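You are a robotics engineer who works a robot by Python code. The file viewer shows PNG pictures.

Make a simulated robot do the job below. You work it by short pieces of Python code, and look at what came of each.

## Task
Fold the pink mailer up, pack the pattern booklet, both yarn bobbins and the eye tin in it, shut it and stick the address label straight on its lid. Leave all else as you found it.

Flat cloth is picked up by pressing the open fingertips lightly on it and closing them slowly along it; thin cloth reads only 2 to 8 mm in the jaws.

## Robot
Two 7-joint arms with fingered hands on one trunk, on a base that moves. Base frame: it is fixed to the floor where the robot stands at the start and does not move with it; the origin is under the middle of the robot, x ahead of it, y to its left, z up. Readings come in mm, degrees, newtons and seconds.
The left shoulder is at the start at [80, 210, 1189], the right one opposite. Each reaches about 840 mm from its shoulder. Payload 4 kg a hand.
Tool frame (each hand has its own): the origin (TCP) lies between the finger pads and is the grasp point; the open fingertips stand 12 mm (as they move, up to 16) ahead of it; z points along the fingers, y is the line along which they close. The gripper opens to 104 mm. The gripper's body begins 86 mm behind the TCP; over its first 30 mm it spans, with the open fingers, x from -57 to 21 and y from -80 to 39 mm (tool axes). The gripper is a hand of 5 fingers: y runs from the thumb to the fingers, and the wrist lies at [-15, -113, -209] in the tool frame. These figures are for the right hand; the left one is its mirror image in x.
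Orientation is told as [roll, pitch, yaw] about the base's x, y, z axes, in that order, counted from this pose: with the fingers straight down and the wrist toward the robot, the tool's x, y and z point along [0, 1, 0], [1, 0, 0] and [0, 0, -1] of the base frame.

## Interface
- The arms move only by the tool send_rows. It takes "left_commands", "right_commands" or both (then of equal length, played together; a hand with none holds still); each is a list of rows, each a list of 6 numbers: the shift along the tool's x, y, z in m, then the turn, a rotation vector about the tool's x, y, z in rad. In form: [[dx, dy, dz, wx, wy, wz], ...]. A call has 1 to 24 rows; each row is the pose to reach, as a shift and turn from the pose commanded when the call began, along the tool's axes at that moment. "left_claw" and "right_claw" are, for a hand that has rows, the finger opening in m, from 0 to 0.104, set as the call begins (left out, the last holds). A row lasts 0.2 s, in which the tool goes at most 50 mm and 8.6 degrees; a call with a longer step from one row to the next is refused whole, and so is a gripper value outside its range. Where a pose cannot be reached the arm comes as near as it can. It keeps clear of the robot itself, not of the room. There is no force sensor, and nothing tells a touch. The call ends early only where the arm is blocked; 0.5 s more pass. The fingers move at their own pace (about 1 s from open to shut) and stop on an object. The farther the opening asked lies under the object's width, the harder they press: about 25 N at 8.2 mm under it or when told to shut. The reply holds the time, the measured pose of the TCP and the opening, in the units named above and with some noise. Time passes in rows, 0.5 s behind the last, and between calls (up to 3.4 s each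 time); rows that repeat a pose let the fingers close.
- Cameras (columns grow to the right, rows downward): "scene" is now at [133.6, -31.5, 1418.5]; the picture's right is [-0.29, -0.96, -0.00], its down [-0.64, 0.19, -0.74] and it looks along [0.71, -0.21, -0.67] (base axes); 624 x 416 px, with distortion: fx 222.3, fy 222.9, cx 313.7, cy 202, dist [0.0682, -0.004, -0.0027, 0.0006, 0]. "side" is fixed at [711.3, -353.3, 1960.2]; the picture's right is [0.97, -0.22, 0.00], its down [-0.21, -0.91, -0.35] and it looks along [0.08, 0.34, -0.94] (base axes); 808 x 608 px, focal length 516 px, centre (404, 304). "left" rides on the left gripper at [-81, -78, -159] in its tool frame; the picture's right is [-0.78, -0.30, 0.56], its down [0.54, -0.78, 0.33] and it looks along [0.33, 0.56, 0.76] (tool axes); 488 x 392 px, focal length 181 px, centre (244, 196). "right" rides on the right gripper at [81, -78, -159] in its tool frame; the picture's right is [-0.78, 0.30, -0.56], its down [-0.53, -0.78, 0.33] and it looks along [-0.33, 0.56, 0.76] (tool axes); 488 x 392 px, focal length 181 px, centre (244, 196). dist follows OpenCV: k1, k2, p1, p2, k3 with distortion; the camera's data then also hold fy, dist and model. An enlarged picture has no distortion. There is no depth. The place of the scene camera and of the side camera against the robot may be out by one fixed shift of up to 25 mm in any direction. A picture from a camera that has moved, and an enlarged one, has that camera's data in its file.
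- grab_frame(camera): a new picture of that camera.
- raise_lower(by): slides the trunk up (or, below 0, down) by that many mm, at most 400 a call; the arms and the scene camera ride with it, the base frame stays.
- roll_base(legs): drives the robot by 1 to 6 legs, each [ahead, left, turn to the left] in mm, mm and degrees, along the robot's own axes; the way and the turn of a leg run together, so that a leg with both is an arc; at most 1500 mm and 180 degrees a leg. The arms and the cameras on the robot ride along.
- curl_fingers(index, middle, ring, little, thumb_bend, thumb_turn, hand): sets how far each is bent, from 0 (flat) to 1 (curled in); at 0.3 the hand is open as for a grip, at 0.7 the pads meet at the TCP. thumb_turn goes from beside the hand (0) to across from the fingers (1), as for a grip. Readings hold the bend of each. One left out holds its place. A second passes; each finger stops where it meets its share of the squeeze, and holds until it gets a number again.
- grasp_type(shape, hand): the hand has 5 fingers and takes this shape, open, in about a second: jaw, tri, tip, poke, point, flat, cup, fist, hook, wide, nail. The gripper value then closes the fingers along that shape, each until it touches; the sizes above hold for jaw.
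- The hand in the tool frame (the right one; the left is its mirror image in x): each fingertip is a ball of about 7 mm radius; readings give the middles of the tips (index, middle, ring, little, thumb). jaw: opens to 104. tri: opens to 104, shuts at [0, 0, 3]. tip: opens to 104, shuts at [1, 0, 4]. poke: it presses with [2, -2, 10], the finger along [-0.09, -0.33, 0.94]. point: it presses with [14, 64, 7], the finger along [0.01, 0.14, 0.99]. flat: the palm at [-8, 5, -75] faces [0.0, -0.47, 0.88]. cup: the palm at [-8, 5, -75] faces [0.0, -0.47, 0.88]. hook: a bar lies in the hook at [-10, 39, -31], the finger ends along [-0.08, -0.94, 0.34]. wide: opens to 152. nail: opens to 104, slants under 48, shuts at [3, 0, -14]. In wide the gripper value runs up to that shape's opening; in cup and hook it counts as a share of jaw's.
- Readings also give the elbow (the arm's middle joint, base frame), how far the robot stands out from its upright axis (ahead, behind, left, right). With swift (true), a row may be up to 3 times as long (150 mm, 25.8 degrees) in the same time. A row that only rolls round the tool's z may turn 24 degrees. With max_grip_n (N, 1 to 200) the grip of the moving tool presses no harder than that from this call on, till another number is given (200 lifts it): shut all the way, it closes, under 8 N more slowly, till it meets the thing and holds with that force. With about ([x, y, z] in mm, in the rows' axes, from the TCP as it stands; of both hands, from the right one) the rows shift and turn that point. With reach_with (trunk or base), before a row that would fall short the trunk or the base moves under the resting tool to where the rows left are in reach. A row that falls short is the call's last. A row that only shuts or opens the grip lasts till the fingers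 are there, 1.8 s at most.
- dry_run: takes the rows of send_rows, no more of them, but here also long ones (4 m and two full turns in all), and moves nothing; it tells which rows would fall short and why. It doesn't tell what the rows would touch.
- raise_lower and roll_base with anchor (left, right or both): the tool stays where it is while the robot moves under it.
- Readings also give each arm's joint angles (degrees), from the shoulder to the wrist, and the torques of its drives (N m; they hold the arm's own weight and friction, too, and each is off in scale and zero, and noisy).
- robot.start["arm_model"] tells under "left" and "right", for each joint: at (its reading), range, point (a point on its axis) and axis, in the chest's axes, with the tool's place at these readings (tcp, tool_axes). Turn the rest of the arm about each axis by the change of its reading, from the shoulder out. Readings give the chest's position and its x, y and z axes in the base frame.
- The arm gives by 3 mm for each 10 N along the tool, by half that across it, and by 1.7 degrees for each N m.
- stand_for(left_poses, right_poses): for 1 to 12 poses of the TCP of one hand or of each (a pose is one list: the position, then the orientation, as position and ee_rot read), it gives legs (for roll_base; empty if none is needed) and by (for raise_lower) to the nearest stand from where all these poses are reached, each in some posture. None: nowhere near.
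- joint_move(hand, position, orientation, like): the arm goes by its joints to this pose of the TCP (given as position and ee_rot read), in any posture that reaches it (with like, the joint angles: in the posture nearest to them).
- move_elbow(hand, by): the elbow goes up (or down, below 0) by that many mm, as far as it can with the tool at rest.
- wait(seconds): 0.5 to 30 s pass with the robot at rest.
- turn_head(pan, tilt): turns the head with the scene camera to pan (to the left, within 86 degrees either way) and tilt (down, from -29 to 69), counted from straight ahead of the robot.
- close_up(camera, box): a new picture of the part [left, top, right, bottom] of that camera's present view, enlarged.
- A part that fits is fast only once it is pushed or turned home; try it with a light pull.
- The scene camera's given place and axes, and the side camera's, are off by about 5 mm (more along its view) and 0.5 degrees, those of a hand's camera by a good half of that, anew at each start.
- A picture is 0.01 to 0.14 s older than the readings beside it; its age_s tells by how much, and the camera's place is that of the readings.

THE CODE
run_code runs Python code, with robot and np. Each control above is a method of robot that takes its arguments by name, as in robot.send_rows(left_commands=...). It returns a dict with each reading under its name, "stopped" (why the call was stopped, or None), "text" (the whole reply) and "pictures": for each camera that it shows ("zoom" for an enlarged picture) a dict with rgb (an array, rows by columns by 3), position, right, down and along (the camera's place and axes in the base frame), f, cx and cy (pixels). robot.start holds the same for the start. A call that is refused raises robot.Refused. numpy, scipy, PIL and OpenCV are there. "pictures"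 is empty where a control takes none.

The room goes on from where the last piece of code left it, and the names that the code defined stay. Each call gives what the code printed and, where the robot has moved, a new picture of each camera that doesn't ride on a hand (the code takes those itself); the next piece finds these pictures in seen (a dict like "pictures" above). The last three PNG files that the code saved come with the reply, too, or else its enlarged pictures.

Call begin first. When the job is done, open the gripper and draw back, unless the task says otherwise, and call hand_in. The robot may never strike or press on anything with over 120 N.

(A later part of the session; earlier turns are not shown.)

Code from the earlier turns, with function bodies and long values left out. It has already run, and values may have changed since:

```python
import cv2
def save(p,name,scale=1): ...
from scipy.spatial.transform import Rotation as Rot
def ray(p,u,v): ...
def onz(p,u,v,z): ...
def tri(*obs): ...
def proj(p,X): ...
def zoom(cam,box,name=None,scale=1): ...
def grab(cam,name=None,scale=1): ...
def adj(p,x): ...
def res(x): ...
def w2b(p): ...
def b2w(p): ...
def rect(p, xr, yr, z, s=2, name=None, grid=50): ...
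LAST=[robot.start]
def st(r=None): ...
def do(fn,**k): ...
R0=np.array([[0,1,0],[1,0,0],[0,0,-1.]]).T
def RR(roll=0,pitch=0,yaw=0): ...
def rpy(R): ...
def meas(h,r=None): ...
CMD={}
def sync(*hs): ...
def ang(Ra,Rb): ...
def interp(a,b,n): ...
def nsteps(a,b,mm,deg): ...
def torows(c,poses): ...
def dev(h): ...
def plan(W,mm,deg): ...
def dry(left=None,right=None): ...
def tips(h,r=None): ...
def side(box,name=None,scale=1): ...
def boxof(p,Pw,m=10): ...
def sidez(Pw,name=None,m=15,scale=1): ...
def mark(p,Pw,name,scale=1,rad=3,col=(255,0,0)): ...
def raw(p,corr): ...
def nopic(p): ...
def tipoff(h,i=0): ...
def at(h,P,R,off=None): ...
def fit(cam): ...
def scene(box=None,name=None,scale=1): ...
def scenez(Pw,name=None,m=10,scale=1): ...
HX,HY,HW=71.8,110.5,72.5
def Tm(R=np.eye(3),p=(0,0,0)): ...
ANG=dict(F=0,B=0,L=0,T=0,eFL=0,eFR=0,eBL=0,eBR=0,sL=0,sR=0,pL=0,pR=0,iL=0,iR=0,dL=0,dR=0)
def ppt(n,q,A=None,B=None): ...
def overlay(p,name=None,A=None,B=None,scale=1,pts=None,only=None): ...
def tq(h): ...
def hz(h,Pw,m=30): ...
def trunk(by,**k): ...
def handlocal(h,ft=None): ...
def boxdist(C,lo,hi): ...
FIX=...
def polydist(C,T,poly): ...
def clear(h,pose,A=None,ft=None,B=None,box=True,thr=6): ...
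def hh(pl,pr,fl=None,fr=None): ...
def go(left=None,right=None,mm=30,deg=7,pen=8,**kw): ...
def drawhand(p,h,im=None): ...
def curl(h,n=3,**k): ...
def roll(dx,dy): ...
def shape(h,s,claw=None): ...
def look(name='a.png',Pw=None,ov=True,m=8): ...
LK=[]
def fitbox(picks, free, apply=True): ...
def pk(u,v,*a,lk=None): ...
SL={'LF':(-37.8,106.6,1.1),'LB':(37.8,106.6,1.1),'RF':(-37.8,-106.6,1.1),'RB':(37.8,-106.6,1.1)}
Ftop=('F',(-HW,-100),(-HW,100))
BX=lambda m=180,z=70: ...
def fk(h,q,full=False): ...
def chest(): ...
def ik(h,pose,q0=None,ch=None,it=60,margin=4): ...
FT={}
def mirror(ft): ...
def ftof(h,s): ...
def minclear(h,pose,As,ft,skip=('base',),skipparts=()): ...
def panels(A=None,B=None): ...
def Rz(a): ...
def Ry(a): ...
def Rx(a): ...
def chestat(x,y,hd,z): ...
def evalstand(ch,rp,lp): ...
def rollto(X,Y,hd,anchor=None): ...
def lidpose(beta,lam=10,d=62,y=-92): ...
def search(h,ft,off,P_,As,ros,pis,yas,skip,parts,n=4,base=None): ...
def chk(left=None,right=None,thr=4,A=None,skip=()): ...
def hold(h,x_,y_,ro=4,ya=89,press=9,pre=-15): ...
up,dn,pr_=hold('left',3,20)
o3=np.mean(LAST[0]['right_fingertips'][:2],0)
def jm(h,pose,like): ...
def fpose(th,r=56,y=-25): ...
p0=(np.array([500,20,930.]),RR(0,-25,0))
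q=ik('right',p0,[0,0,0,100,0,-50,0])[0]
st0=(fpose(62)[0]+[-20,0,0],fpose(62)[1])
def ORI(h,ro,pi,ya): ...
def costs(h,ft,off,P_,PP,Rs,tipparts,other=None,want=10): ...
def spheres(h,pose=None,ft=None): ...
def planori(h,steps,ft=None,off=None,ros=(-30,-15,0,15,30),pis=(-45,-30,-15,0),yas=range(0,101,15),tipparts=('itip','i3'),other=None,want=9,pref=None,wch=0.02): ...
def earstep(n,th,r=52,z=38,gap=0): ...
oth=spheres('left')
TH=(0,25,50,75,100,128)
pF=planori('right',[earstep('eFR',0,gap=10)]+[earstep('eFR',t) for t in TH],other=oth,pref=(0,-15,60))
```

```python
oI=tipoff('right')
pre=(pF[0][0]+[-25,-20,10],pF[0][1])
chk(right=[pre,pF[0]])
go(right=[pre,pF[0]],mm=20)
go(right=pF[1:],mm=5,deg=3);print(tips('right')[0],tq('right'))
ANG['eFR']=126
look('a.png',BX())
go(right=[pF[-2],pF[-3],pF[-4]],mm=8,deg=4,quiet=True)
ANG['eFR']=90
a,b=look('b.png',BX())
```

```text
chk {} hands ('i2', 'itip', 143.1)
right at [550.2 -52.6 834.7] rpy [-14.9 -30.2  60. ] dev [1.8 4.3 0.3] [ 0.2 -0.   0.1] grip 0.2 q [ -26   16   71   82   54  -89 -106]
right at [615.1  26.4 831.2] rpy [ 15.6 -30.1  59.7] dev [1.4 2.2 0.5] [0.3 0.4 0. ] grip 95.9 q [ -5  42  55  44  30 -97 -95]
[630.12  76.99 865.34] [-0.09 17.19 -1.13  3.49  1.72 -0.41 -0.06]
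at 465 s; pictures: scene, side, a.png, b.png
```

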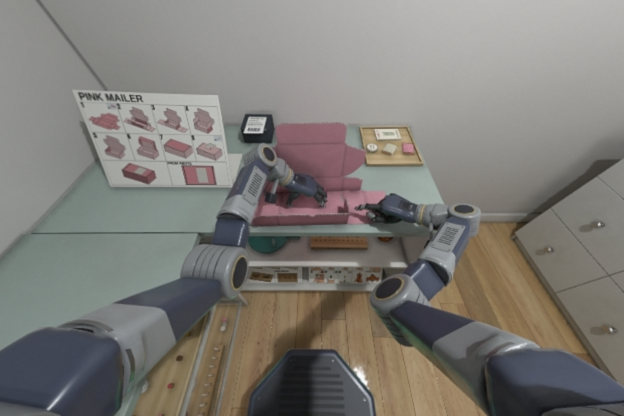

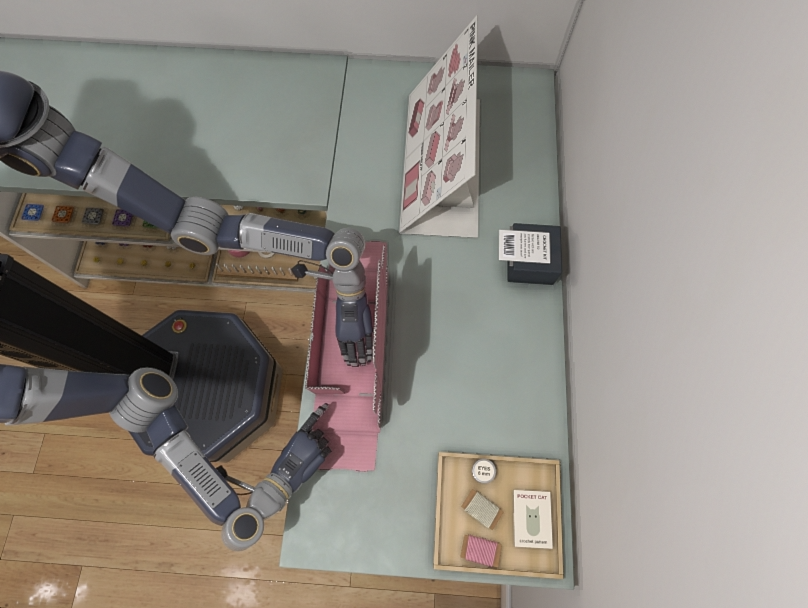

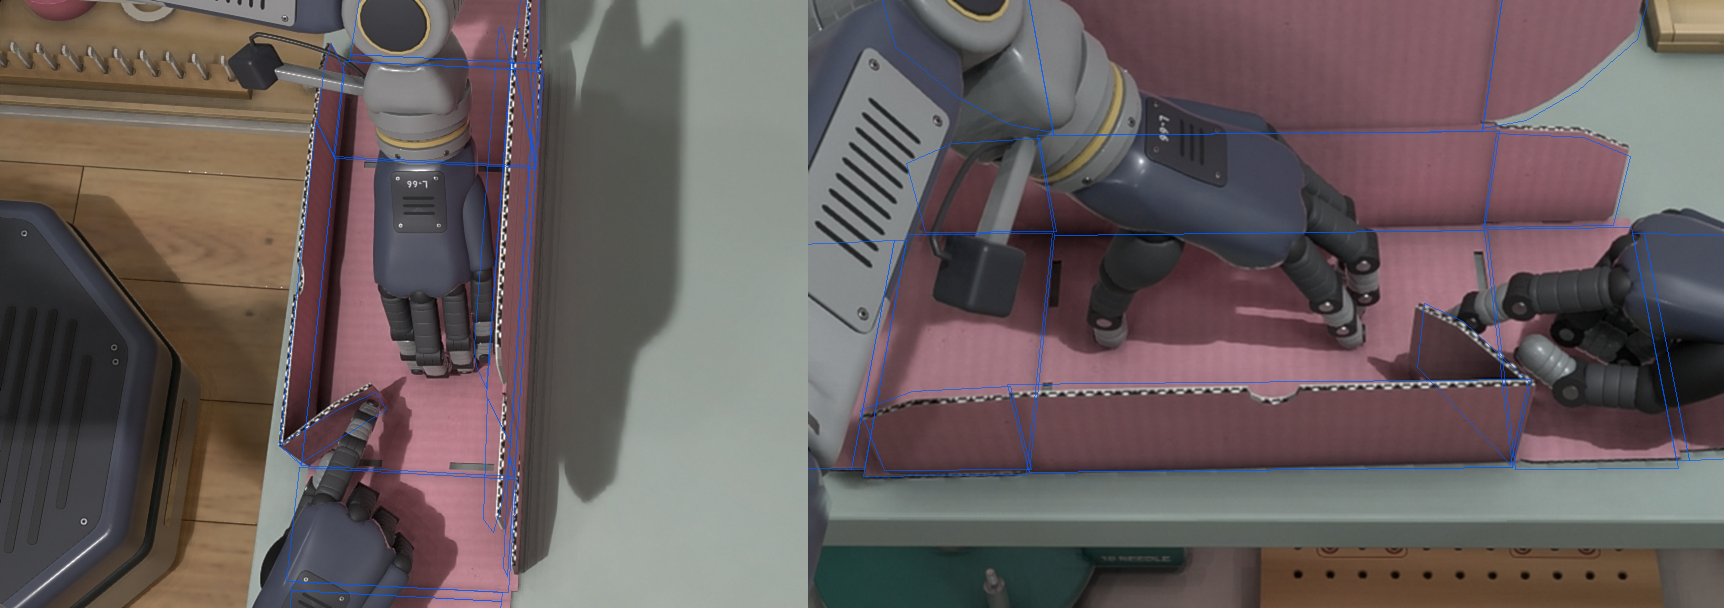

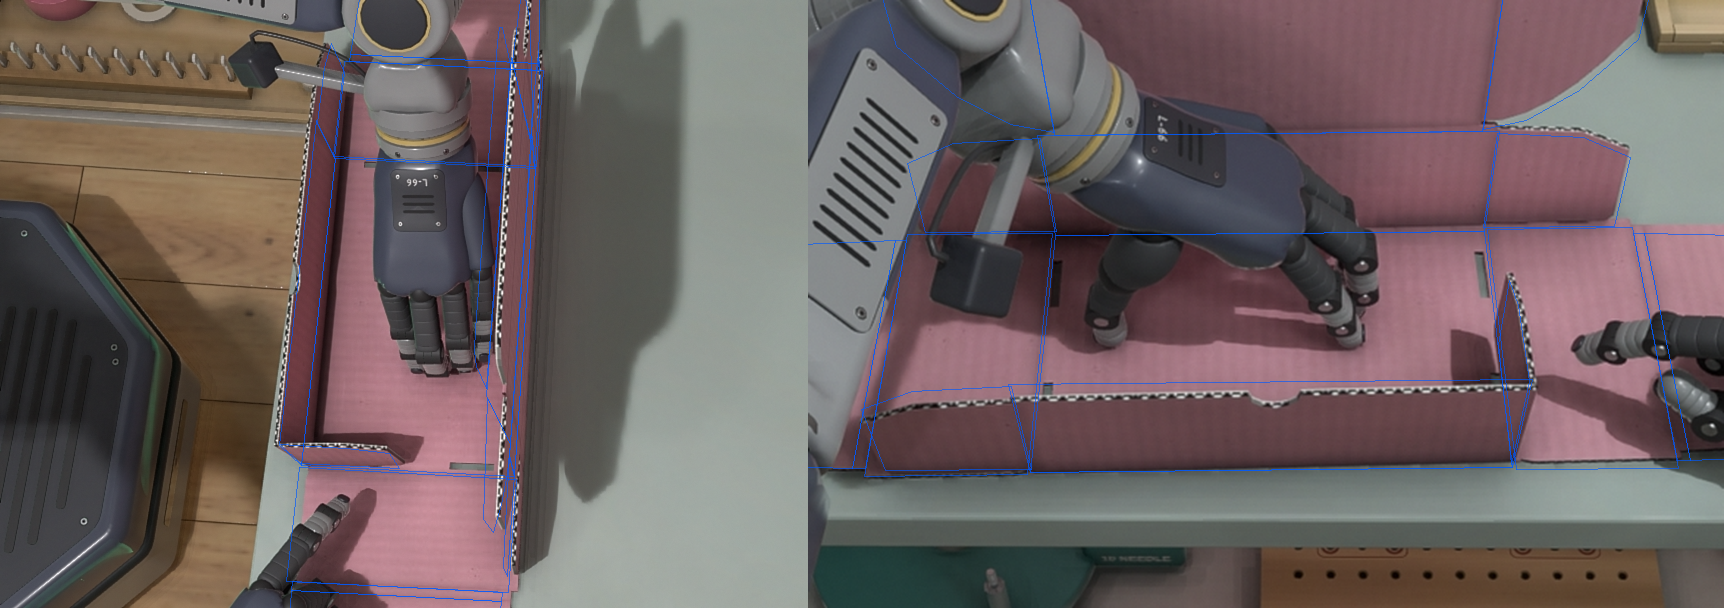

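```python
def etop(n): s=1 if n[2]=='L' else -1; f=-1 if n[1]=='F' else 1; return (n,(f*71,0),(f*68,s*42))
fitbox([pk(1056,283,'base',SL['LB']),pk(1483,275,'base',SL['RB']),pk(1150,399,*Ftop),pk(1450,391,*Ftop),pk(285,400,*Ftop),pk(309,150,*Ftop),pk(470,466,'base',(20,-106.6,1.1),(50,-106.6,1.1)),pk(1450,225,'base',(HX,-50,1.1),(HX,50,1.1)),pk(1100,232,'base',(HX,-50,1.1),(HX,50,1.1)),pk(330,445,*etop('eFR')),pk(1525,330,*etop('eFR'))],['x','y','yaw','F','eFR'])
pB=planori('right',[earstep('eBR',0,gap=10,z=24)]+[earstep('eBR',t,z=24) for t in (0,25,50,75,100,129)],other=oth,pref=(15,-15,60),ros=(0,15,30,45),pis=(-45,-30,-15,0,10),yas=range(15,106,15),tipparts=('itip','i3','i2'),want=7)
```

```text
{'x': 655.2, 'y': 159.2, 'yaw': 2.2, 'F': 83.3, 'eFR': 91.3} res mm [ 0.2  0.3 -0.9 -0.2 -2.7 -2.1  2.7  1.8 -0.9 -0.4 -0.3 -0.7  0.8]
[751.   1. 845.] (15, -30, 30) clear 1.7 i1 ik 0 [  0  45  60  36  33 -69 -92]
[741.   1. 845.] (15, -30, 30) clear 8.0 i1 ik 0 [ -2  42  57  40  36 -70 -90]
[718.   1. 845.] (15, -15, 45) clear 6.5 i1 ik 0 [  7  52  42  30  22 -80 -82]
[698.  11. 845.] (15, -15, 45) clear 13.8 i1 ik 0 [  4  46  41  40  26 -83 -79]
[684.  29. 845.] (15, -15, 45) clear 21.0 i1 ik 0 [  0  42  39  48  29 -84 -76]
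[678.  51. 845.] (15, -15, 45) clear 19.4 ttip ik 0 [ -3  39  37  52  32 -83 -73]
[684.  77. 845.] (30, -15, 45) clear 7.3 t3 ik 0 [  5  50  35  27  33 -84 -72]
at 465 s; pictures: none, as the robot has not moved
```

```python
p_,R_=CMD['right'];go(right=(p_+[0,-60,40],R_),quiet=True)
up,dn,pr_=hold('left',-3,15)
go(left=[(CMD['left'][0]+[0,0,22],CMD['left'][1])],quiet=True)
rollto(135,150,0,'both');sync()
go(left=[dn],quiet=True);go(left=[pr_],mm=4,pen=13);oth=spheres('left')
pB=planori('right',[earstep('eBR',0,gap=10,z=24,r=55)]+[earstep('eBR',t,z=24,r=55) for t in (0,25,50,75,100,129)],other=oth,pref=(15,-15,60),ros=(0,15,30,45),pis=(-30,-15,0,10),yas=range(15,106,15),want=5)
```

```text
base [132.7  146.39   0.  ] 0.1999999999999993 None [array([-0.5,  2.1, -0.3]), array([0.9, 4.1, 0.5])]
left at [652.5 172.4 831.1] rpy [  4.6  -1.2 -86.9] dev [ 1.1 -1.6  7.6] [-1.2 -0.7 -0.1] grip 93.7 q [-11  32   4  68  35 -87 -79]
[751.  -2. 845.] (30, 0, 45) clear 7.8 ttip ik 1 [  7  57  45  27   7 -92 -66]
[741.  -2. 845.] (30, 10, 45) clear 1.2 i2 ik 0 [  5  57  39  30   4 -95 -57]
[717.  -1. 845.] (30, 10, 45) clear 4.4 i2 ik 0 [   2   52   38   41    7 -100  -56]
[696.   9. 845.] (30, 0, 45) clear 6.8 i2 ik 0 [   0   43   41   51   18 -102  -62]
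[681.  28. 845.] (30, 0, 45) clear 8.4 i2 ik 0 [  -3   39   39   58   22 -102  -59]
[675.  52. 845.] (30, 0, 45) clear 8.3 i2 ik 0 [  -6   36   37   62   25 -101  -55]
[682.  79. 845.] (30, 0, 45) clear 5.8 t3 ik 0 [ -8  35  34  61  27 -98 -52]
at 474 s; pictures: scene, side
```

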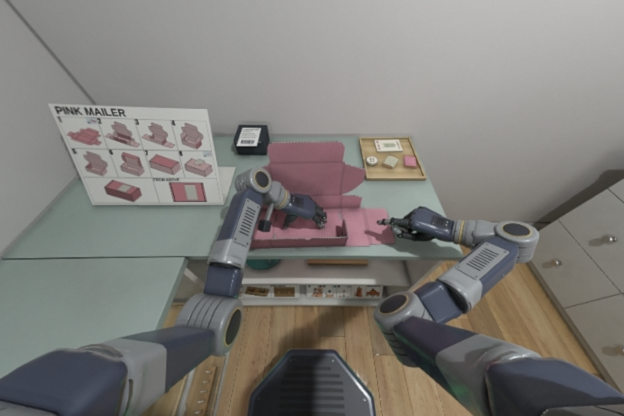

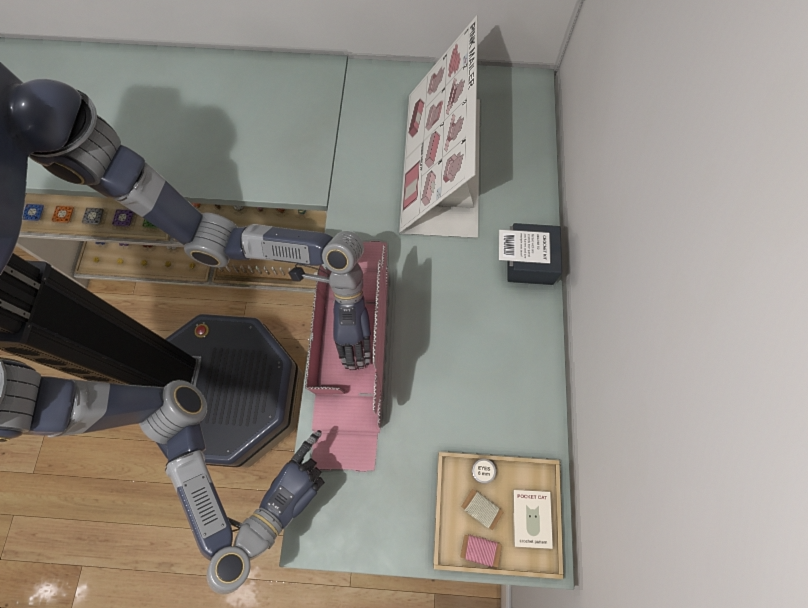

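```python
pre=[(pB[0][0]+[-60,-70,35],pB[0][1]),(pB[0][0]+[5,-45,5],pB[0][1]),pB[0]]
chk(right=pre)
go(right=pre,mm=20,deg=5)
go(right=pB[1:],mm=5,deg=3);print(tips('right')[0],tq('right'))
ANG['eBR']=127
look('a.png',BX())
go(right=[pB[-2],pB[-3],pB[-4]],mm=8,deg=4,quiet=True)
ANG['eBR']=91
a,b=look('b.png',BX())
```

```text
chk {} hands ('ltip', 'itip', 119.5)
right at [714.5 -52.8 838.7] rpy [30.1  0.1 45. ] dev [-0.7  1.8  0.1] [ 0.   0.1 -0. ] grip 0.0 q [  7  55  42  30  10 -93 -64]
right at [643.9  25.7 839. ] rpy [30.1  0.1 44.8] dev [-2.1 -0.3  0.4] [ 0.   0.1 -0.2] grip 0.0 q [ -16   38   48   62   18 -100  -56]
[680.37  78.7  846.62] [-0.4  16.25 -1.55  4.4   1.7  -0.07  0.01]
at 491 s; pictures: scene, side, a.png, b.png
```

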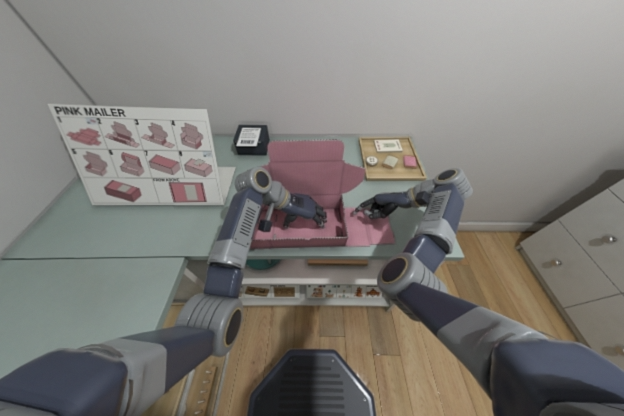

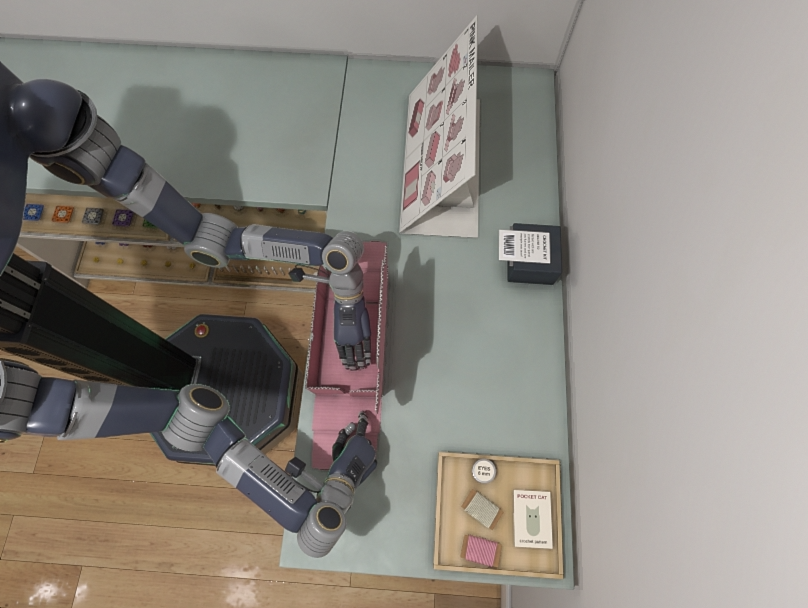

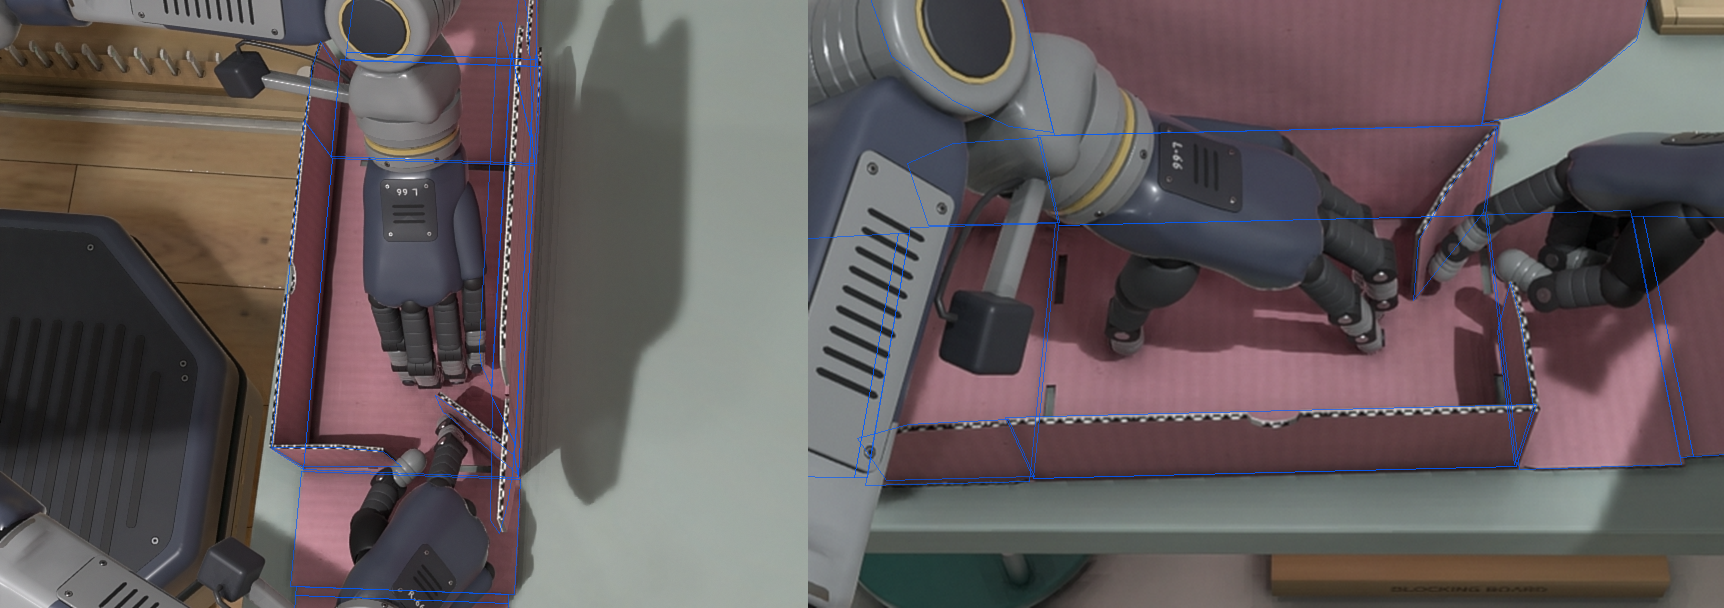

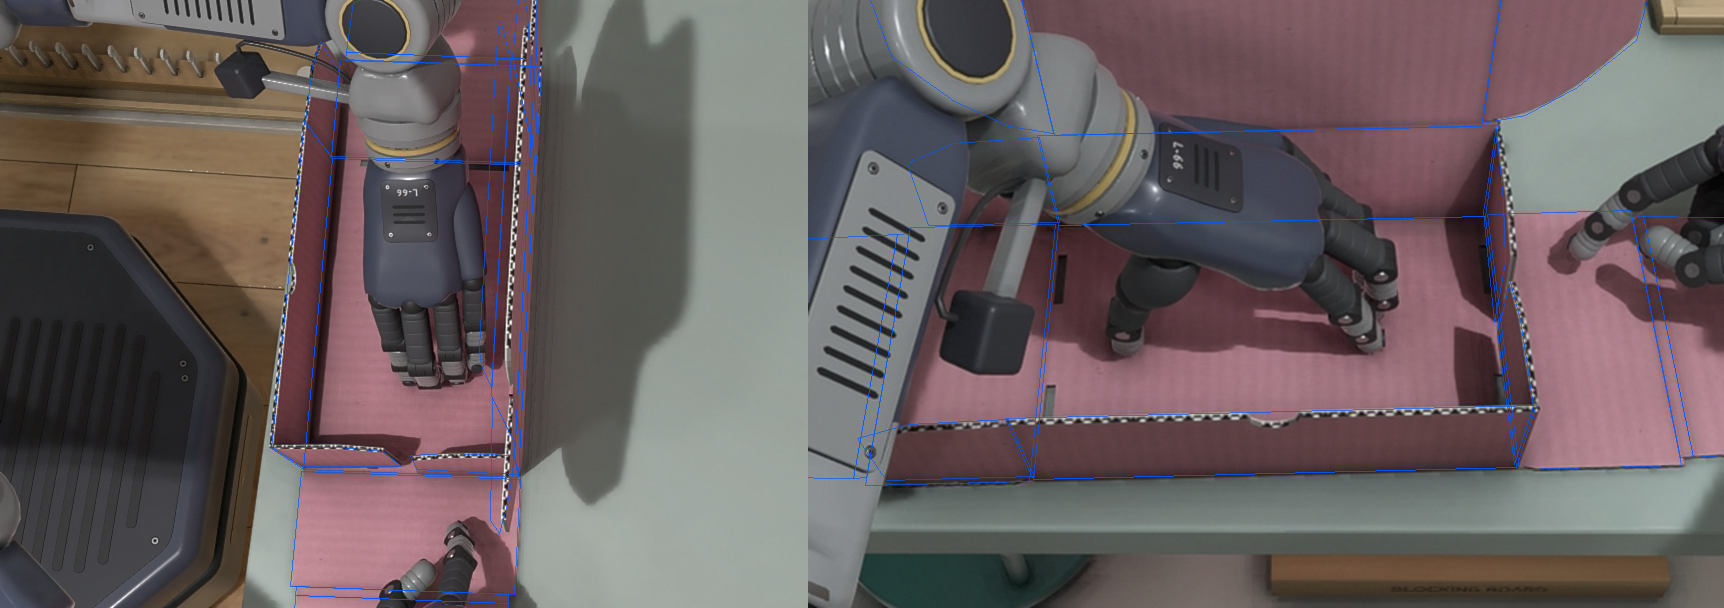

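```python
ANG.update(B=87.5,L=3)
p_,R_=CMD['right'];go(right=[(p_+[-30,-70,50],R_),([600,-120,960],RR(0,-10,60))],quiet=True)
go(left=[dn,up,([600,400,960],RR(0,-10,-60))],mm=15,quiet=True)
shape('right','jaw');shape('left','point');sync()
up,dn,pr_=hold('right',-3,-10)
mid=(up[0]+[-10,-120,25],up[1])
chk(right=[mid,up,dn])
go(right=[mid,up],right_claw=0.104);go(right=[dn],mm=15);go(right=[pr_],mm=4,pen=13);print(tips('right'),tq('right'))
oth=spheres('right')
pF=planori('left',[earstep('eFL',0,gap=10,z=22,r=55)]+[earstep('eFL',t,z=22,r=55) for t in (0,25,50,75,100,129)],other=oth,pref=(0,-15,55),pis=(-30,-15,0,10),want=7)
ANG['eFL']=91
pB=planori('left',[earstep('eBL',0,gap=10,z=22,r=55)]+[earstep('eBL',t,z=22,r=55) for t in (0,25,50,75,100,129)],other=oth,pref=(15,-15,60),ros=(0,15,30,45),pis=(-30,-15,0,10),yas=range(15,106,15),want=5)
ANG['eFL']=0
a,b=look('b.png',BX())
```

```text
right [[5.6, 53.8, 4.0], [-10.8, 58.0, 4.9], [-27.9, 59.9, -0.4], [-42.2, 54.5, -17.3], [0.4, -58.1, 2.1]] [0.33, 0.3, 0.3, 0.33, 0.33, 0.97]
left [[-13.6, 63.7, 0.1], [9.7, -7.6, -56.5], [25.3, -10.0, -62.4], [36.4, -9.9, -66.6], [-16.8, 31.2, -27.0]] [0.29, 1.0, 1.0, 1.0, 0.98, 0.88]
chk {} hands ('itip', 'm2', 129.1)
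right at [636.5 148.8 930.4] rpy [-3.9  0.3 91.2] dev [-0.8  0.3  1.1] [-0.3  0.1  0. ] grip 102.7 q [ -5  39 -12  78  42 -98 -64]
right at [649.8 147.  846.3] rpy [-4.   0.2 91.2] dev [-2.5 -2.   2. ] [-0.2 -0.   0. ] grip 102.7 q [ -5  35 -12  66  42 -87 -74]
right at [652.7 148.2 831.4] rpy [-4.6 -1.  91.3] dev [ 0.4 -0.9  7.9] [ 1.  -0.6  0.1] grip 99.9 q [ -5  34 -12  64  43 -84 -76]
[[645.85 208.99 830.52]
 [661.78 207.26 829.96]
 [679.1  208.66 835.08]
 [692.13 203.24 852.98]
 [654.34  87.95 829.27]] [-0.13  9.2  -0.12  1.39 -1.01  0.26 -0.16]
[557. 320. 841.] (-15, -30, 60) clear 15.7 i2 ik 0 [  17   -5   23   90   71  -86 -107]
[566. 320. 842.] (-15, -30, 60) clear 5.7 i2 ik 0 [  16   -3   23   89   70  -85 -107]
[590. 320. 845.] (0, -30, 60) clear 7.0 i2 ik 0 [ 17  12  24  75  61 -98 -98]
[612. 309. 847.] (0, -30, 60) clear 9.8 i2 ik 0 [ 15  14  22  73  61 -95 -96]
[626. 290. 849.] (0, -30, 60) clear 10.6 i2 ik 0 [ 13  14  20  73  62 -91 -94]
[632. 266. 850.] (0, -30, 60) clear 9.2 i2 ik 0 [ 11  13  18  74  63 -87 -92]
[625. 239. 849.] (0, -30, 60) clear 5.3 i2 ik 0 [  8  10  16  78  65 -83 -90]
[740. 327. 842.] (30, 0, 15) clear 2.7 i2 ik 0 [  7  27  19  69  36 -82 -31]
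[730. 327. 843.] (30, 10, 30) clear -1.0 i2 ik 0 [ 12  41  13  53  30 -95 -37]
[706. 324. 844.] (30, 0, 45) clear 3.0 palm ik 0 [ 17  44  12  43  37 -98 -58]
[685. 312. 845.] (30, 0, 45) clear 6.9 i2 ik 0 [  15   38   12   52   38 -100  -55]
[672. 292. 846.] (30, 0, 45) clear 8.5 i2 ik 0 [  13   34   11   59   39 -100  -52]
[668. 268. 846.] (30, 0, 45) clear 8.3 i2 ik 0 [ 11  32  10  62  41 -99 -49]
[677. 241. 845.] (30, 0, 45) clear 6.0 i2 ik 0 [  8  32   9  62  41 -96 -47]
at 512 s; pictures: scene, side, b.png
```

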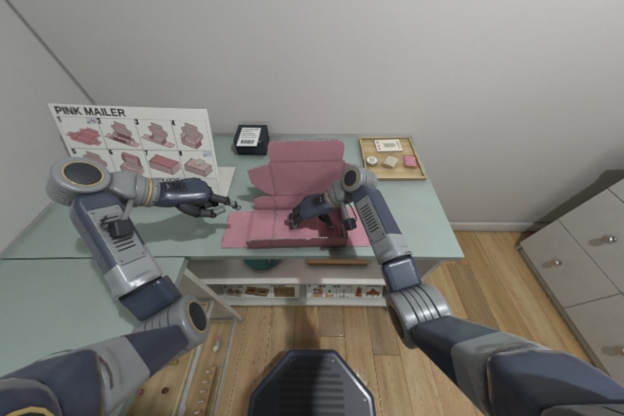

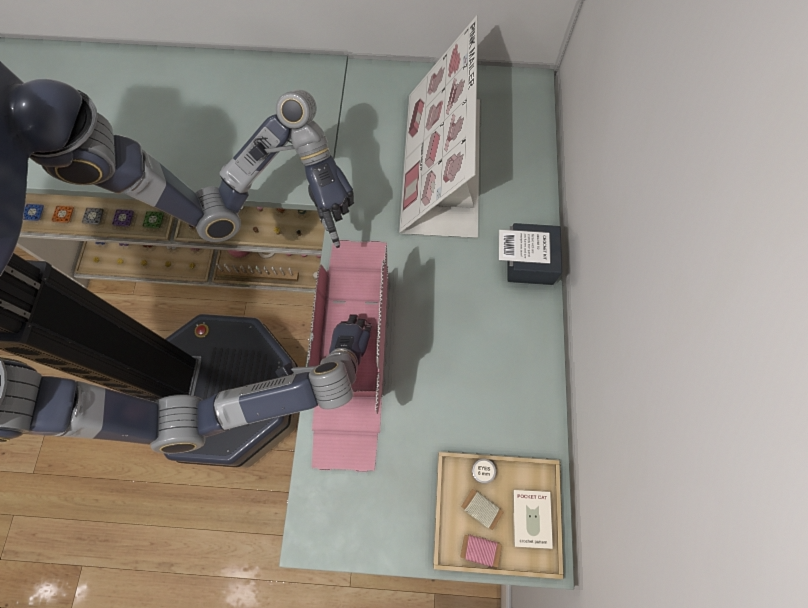

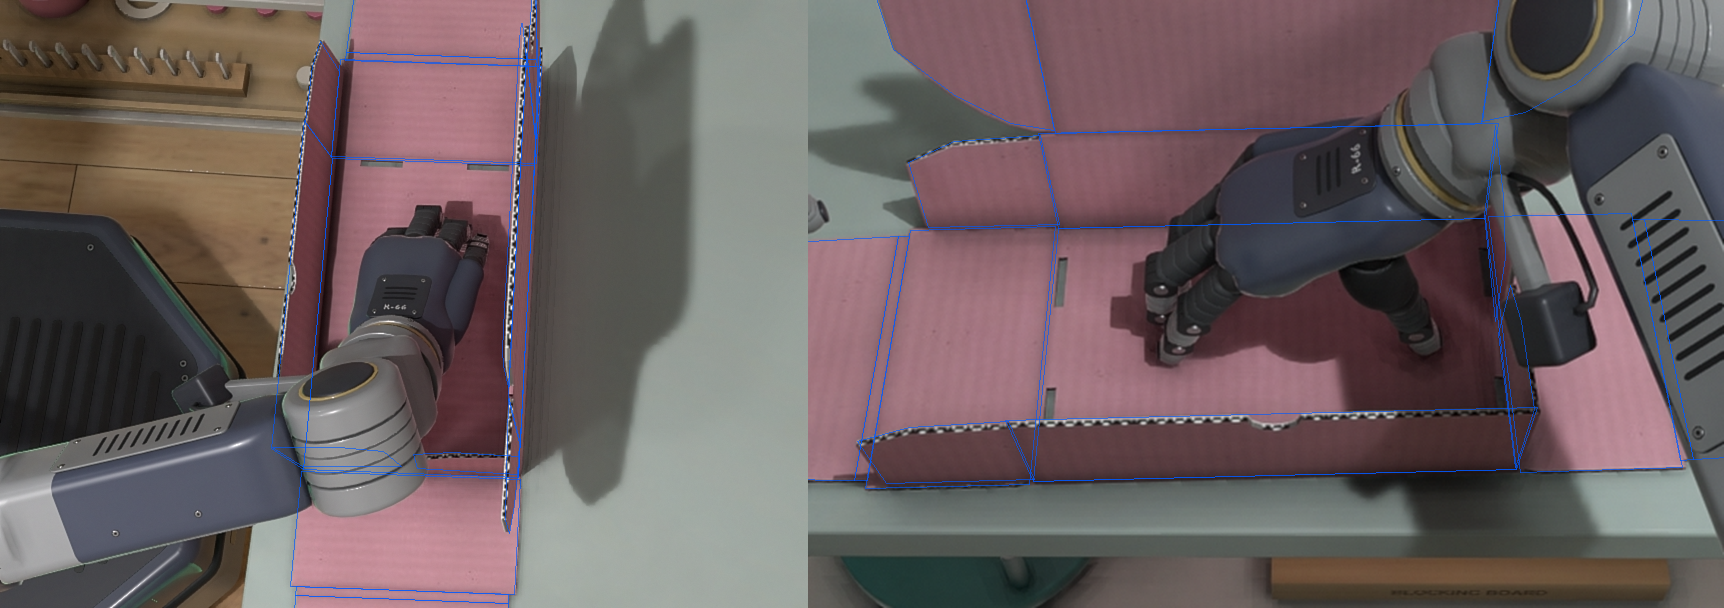

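```python
oL=tipoff('left')
def earpath(h,n,oris,ths,rs,z=22,gap=None):
    return [at(h,earstep(n,t,r=r,z=z,gap=(10 if i==0 and gap else 0))[0],o,tipoff(h)) for i,(o,t,r) in enumerate(zip(oris,ths,rs))]
THS=(0,0,25,50,75,100,129);RS=(53,53,52,51,53,56,59)
pF=earpath('left','eFL',[p[1] for p in pF],THS,RS,gap=True)
pre=[(pF[0][0]+[-15,50,60],pF[0][1]),(pF[0][0]+[-15,10,5],pF[0][1]),pF[0]]
chk(left=pre)
go(left=pre,mm=20,deg=5)
go(left=pF[1:],mm=5,deg=3);print(tips('left')[0],tq('left'))
ANG['eFL']=127
look('a.png',BX())
go(left=earpath('left','eFL',[pF[-1][1]]*3,(110,90,65),(59,59,59)),mm=8,deg=4,quiet=True)
ANG['eFL']=91
a,b=look('b.png',BX())
```

```text
chk {} hands ('itip', 'itip', 127.4)
left at [538.9 370.5 811.3] rpy [ 14.7 -29.7 -59.4] dev [-0.6 -3.5 -1. ] [0.1 0.4 0.5] grip 96.1 q [  20   -6   20   90   70  -85 -107]
left at [612.5 290.  816. ] rpy [  0.2 -30.  -59.6] dev [-0.2 -1.5 -1.4] [ 0.1 -0.1  0.5] grip 96.3 q [  9   9  14  78  65 -81 -90]
[628.68 237.1  846.7 ] [-0.02  7.08 -0.83  5.62  1.36 -0.36 -0.12]
at 526 s; pictures: scene, side, a.png, b.png
```

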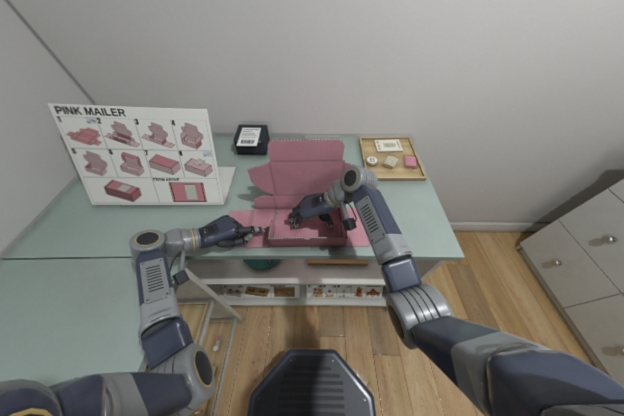

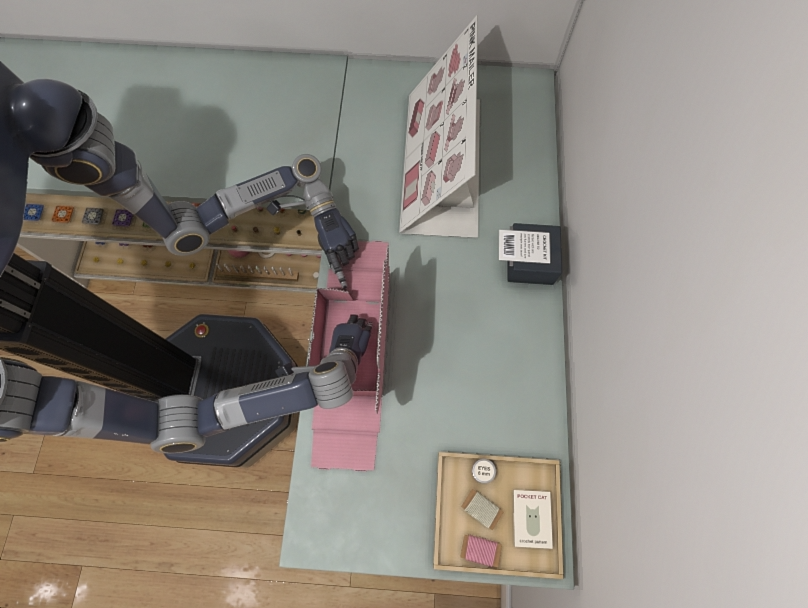

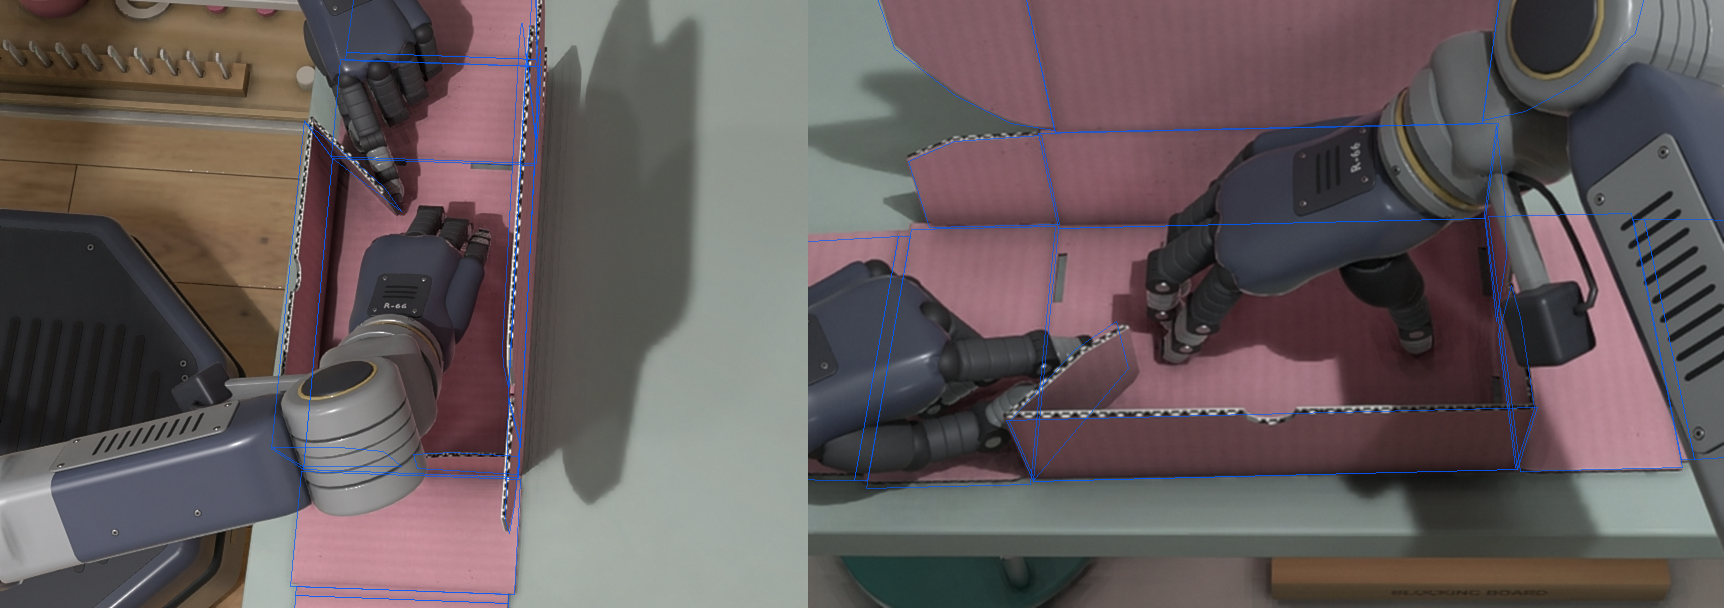

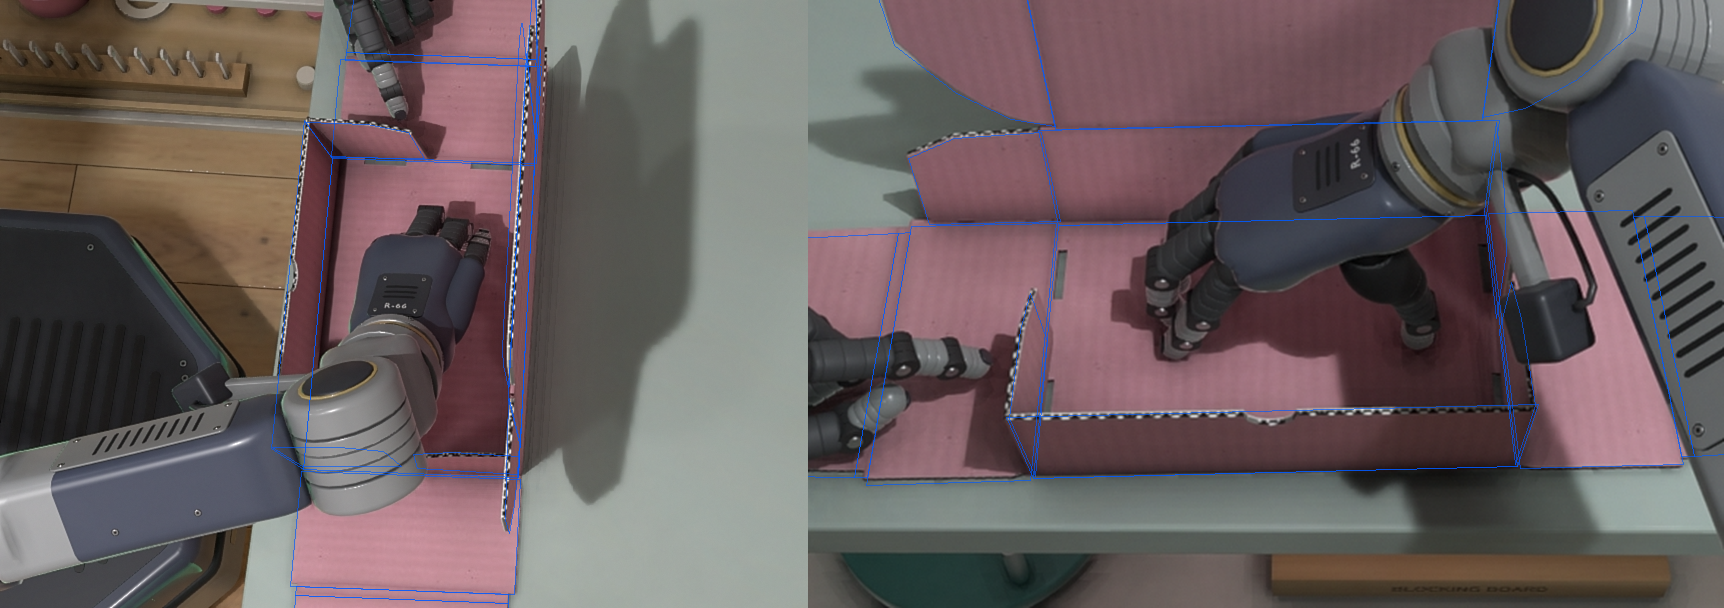

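```python
fitbox([pk(1061,274,'base',SL['LB']),pk(385,161.5,'base',SL['LF']),pk(1100,416,*Ftop),pk(1450,409,*Ftop),pk(286,330,*Ftop),pk(302,160,*Ftop),pk(1100,220,'base',(HX,-50,1.1),(HX,50,1.1)),pk(1678,465,'sR',(-73,-74.5)),pk(869,477,'sL',(-73,74.5)),pk(350,122,*etop('eFL')),pk(1015,370,*etop('eFL')),pk(1100,126,'B',(HW,-50),(HW,50))],['x','y','yaw','F','eFL','B'])
pB=earpath('left','eBL',[ORI('left',30,0,30),ORI('left',30,5,35),ORI('left',30,0,42),ORI('left',30,0,45),ORI('left',30,0,45),ORI('left',30,0,45),ORI('left',30,0,45)],THS,(56,56,54,53,54,56,59),gap=True)
for p_,t in zip(pB,THS): print(t,clear('left',p_,dict(ANG,eBL=t),thr=8))
pre=[(CMD['left'][0]+[0,50,30],CMD['left'][1]),(pB[0][0]+[-70,60,45],pB[0][1]),(pB[0][0]+[-20,45,15],pB[0][1]),(pB[0][0]+[4,25,3],pB[0][1]),pB[0]]
chk(left=pre,thr=10)
```

```text
{'x': 657.2, 'y': 159.9, 'yaw': 1.7, 'F': 81.7, 'eFL': 92.0, 'B': 88.4} res mm [-0.  -0.4 -0.6  1.3 -1.1 -0.5  1.7 -0.1 -0.8  1.  -0.6 -2.   0.3 -0.6  0.8 -0. ]
0 [('card', 'palm', -4.7), ('eBL', 'ttip', 6.3)]
0 [('card', 'palm', -6.3), ('eBL', 'i2', -0.7)]
25 [('card', 'palm', 4.7), ('eBL', 'itip', 0.1)]
50 [('eBL', 'itip', 0.1)]
75 [('eBL', 'itip', 0.1)]
100 [('eBL', 'itip', 0.1)]
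129 [('eFL', 't3', 7.7), ('eBL', 'itip', 0.1)]
chk {('left', 'card'): (-22.5, 'palm', 23, 26), ('left', 'eBL'): (6.3, 'ttip', 25, 26)} hands ('itip', 'itip', 98.4)
at 526 s; pictures: none, as the robot has not moved
```

```python
a=side([380,0,580,290]);b=scene([40,90,290,215]);s=608/b['rgb'].shape[0]
save(np.hstack([a['rgb'],cv2.resize(b['rgb'],None,fx=s,fy=s,interpolation=cv2.INTER_CUBIC)[:608]]),'a.png');LK[:]=[a,b,s,a['rgb'].shape[1]];print(a['rgb'].shape,b['rgb'].shape)
```

```text
(608, 808, 3) (414, 624, 3)
at 528 s; pictures: a.png
```

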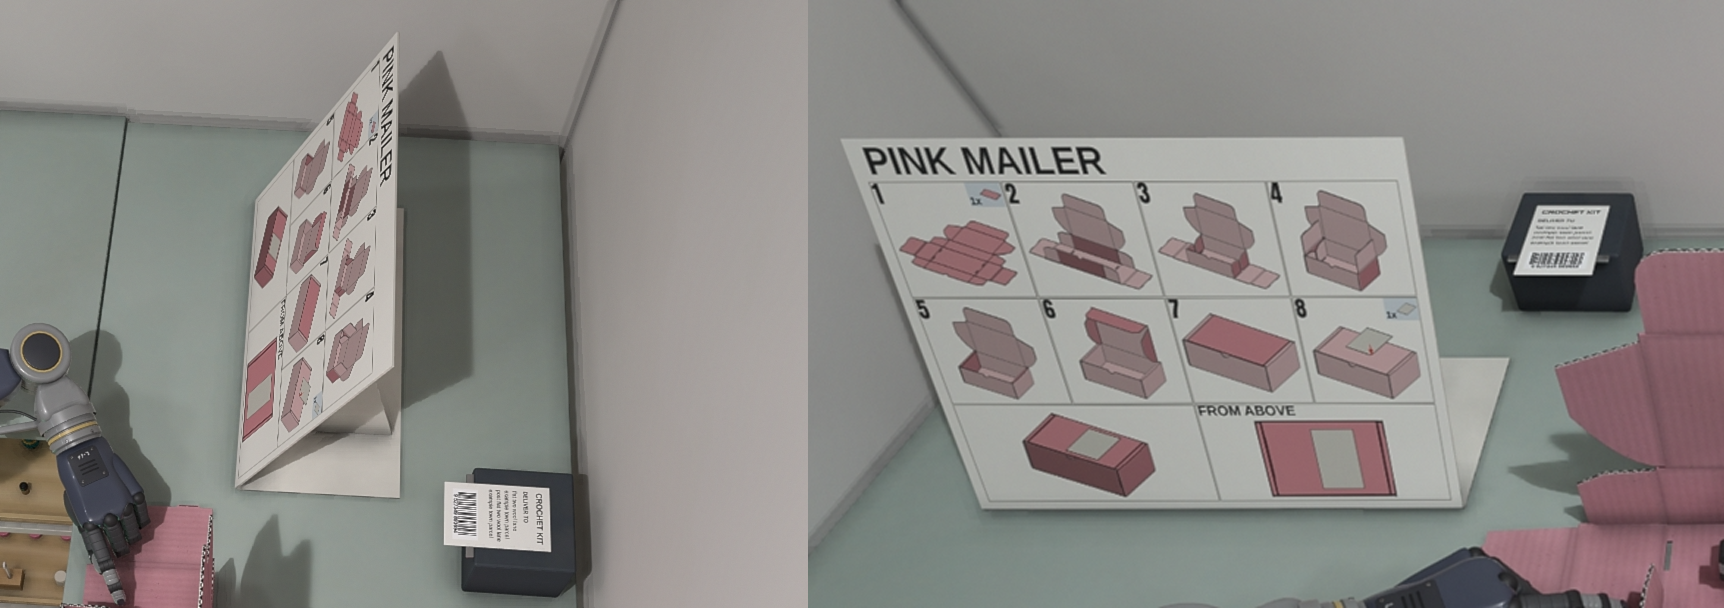

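```python
def tr2(u1,v1,u2,v2,lk=None):
    a_=pk(u1,v1,lk=lk);b_=pk(u2,v2,lk=lk);X,e=tri((a_[0],*a_[1]),(b_[0],*b_[1]));return np.round(b2w(X),1),e
for n,q in dict(tr=(393,367,1402,137),tl=(398,32,841,139),br=(235,488,1462,507),bl=(254,199,982,508),foot=(400,497,1509,358),labFL=(445,481,1514,274),labFR=(444,545,1592,275),labBL=(549,486,1536,205),labBR=(551,551,1609,205)).items(): print(n,tr2(*q))
del FIX['card']
for k in range(6): FIX[f'card{k}']=((738+k*26.5,455,819),(936,885,819+(k+1)*43))
for p_,t in zip(pB,THS): print(t,clear('left',p_,dict(ANG,eBL=t),thr=8))
chk(left=pre,thr=10)
```

```text
tr (array([ 890.2,  455.6, 1084.6]), [0.7, 0.7])
tl (array([ 884.2,  877.1, 1084.5]), [1.3, 1.3])
br (array([740.6, 455. , 822.9]), [0.2, 0.2])
bl (array([733.2, 874.4, 825.8]), [0.3, 0.3])
foot (array([933.3, 458.4, 821.1]), [0.1, 0.1])
labFL (array([972.6, 442.1, 895.6]), [0.3, 0.3])
labFR (array([972.5, 365.4, 894.9]), [0.1, 0.1])
labBL (array([1085.7,  443.5,  897.7]), [0.2, 0.2])
labBR (array([1086.1,  366. ,  897.6]), [0.2, 0.2])
0 [('eBL', 'ttip', 6.3)]
0 [('eBL', 'i2', -0.7)]
25 [('eBL', 'itip', 0.1)]
50 [('eBL', 'itip', 0.1)]
75 [('eBL', 'itip', 0.1)]
100 [('eBL', 'itip', 0.1)]
129 [('eFL', 't3', 7.7), ('eBL', 'itip', 0.1)]
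chk {('left', 'card0'): (2.8, 'l1', 22, 26), ('left', 'card1'): (0.4, 'palm', 23, 26), ('left', 'eBL'): (6.3, 'ttip', 25, 26)} hands ('itip', 'itip', 98.4)
at 528 s; pictures: none, as the robot has not moved
```

```python
pre=[(CMD['left'][0]+[0,50,30],CMD['left'][1]),(pB[0][0]+[-70,45,35],pB[0][1]),(pB[0][0]+[-25,30,8],pB[0][1]),(pB[0][0]+[0,22,3],pB[0][1]),pB[0]]
w=chk(left=pre,thr=10)
assert min(v[0] for v in w.values())>0
go(left=pre,mm=15,deg=5)
go(left=pB[1:],mm=5,deg=3);print(tips('left')[0],tq('left'))
ANG['eBL']=127
look('a.png',BX())
go(left=earpath('left','eBL',[pB[-1][1]]*3,(110,90,65),(59,59,59)),mm=8,deg=4,quiet=True)
ANG['eBL']=91
a,b=look('b.png',BX())
```

```text
chk {('left', 'eBL'): (6.3, 'ttip', 23, 24), ('left', 'card0'): (6.1, 'l1', 21, 24), ('left', 'card1'): (4.4, 'palm', 21, 24)} hands ('itip', 'itip', 98.4)
left at [694.2 367.3 834.5] rpy [-30.1  -0.1 -29.7] dev [-0.9 -2.1 -1.3] [-0.1 -0.   0.3] grip 0.0 q [ 14  38  13  52  38 -89 -45]
left at [640.  290.1 836.5] rpy [-30.1  -0.3 -44.7] dev [-0.9 -1.6 -1.1] [-0.3 -0.1  0.3] grip 0.0 q [  7  31  10  63  41 -95 -46]
[675.5  237.47 842.97] [-1.26 12.16 -0.86  5.02  1.1   0.1  -0.09]
at 545 s; pictures: scene, side, a.png, b.png
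```

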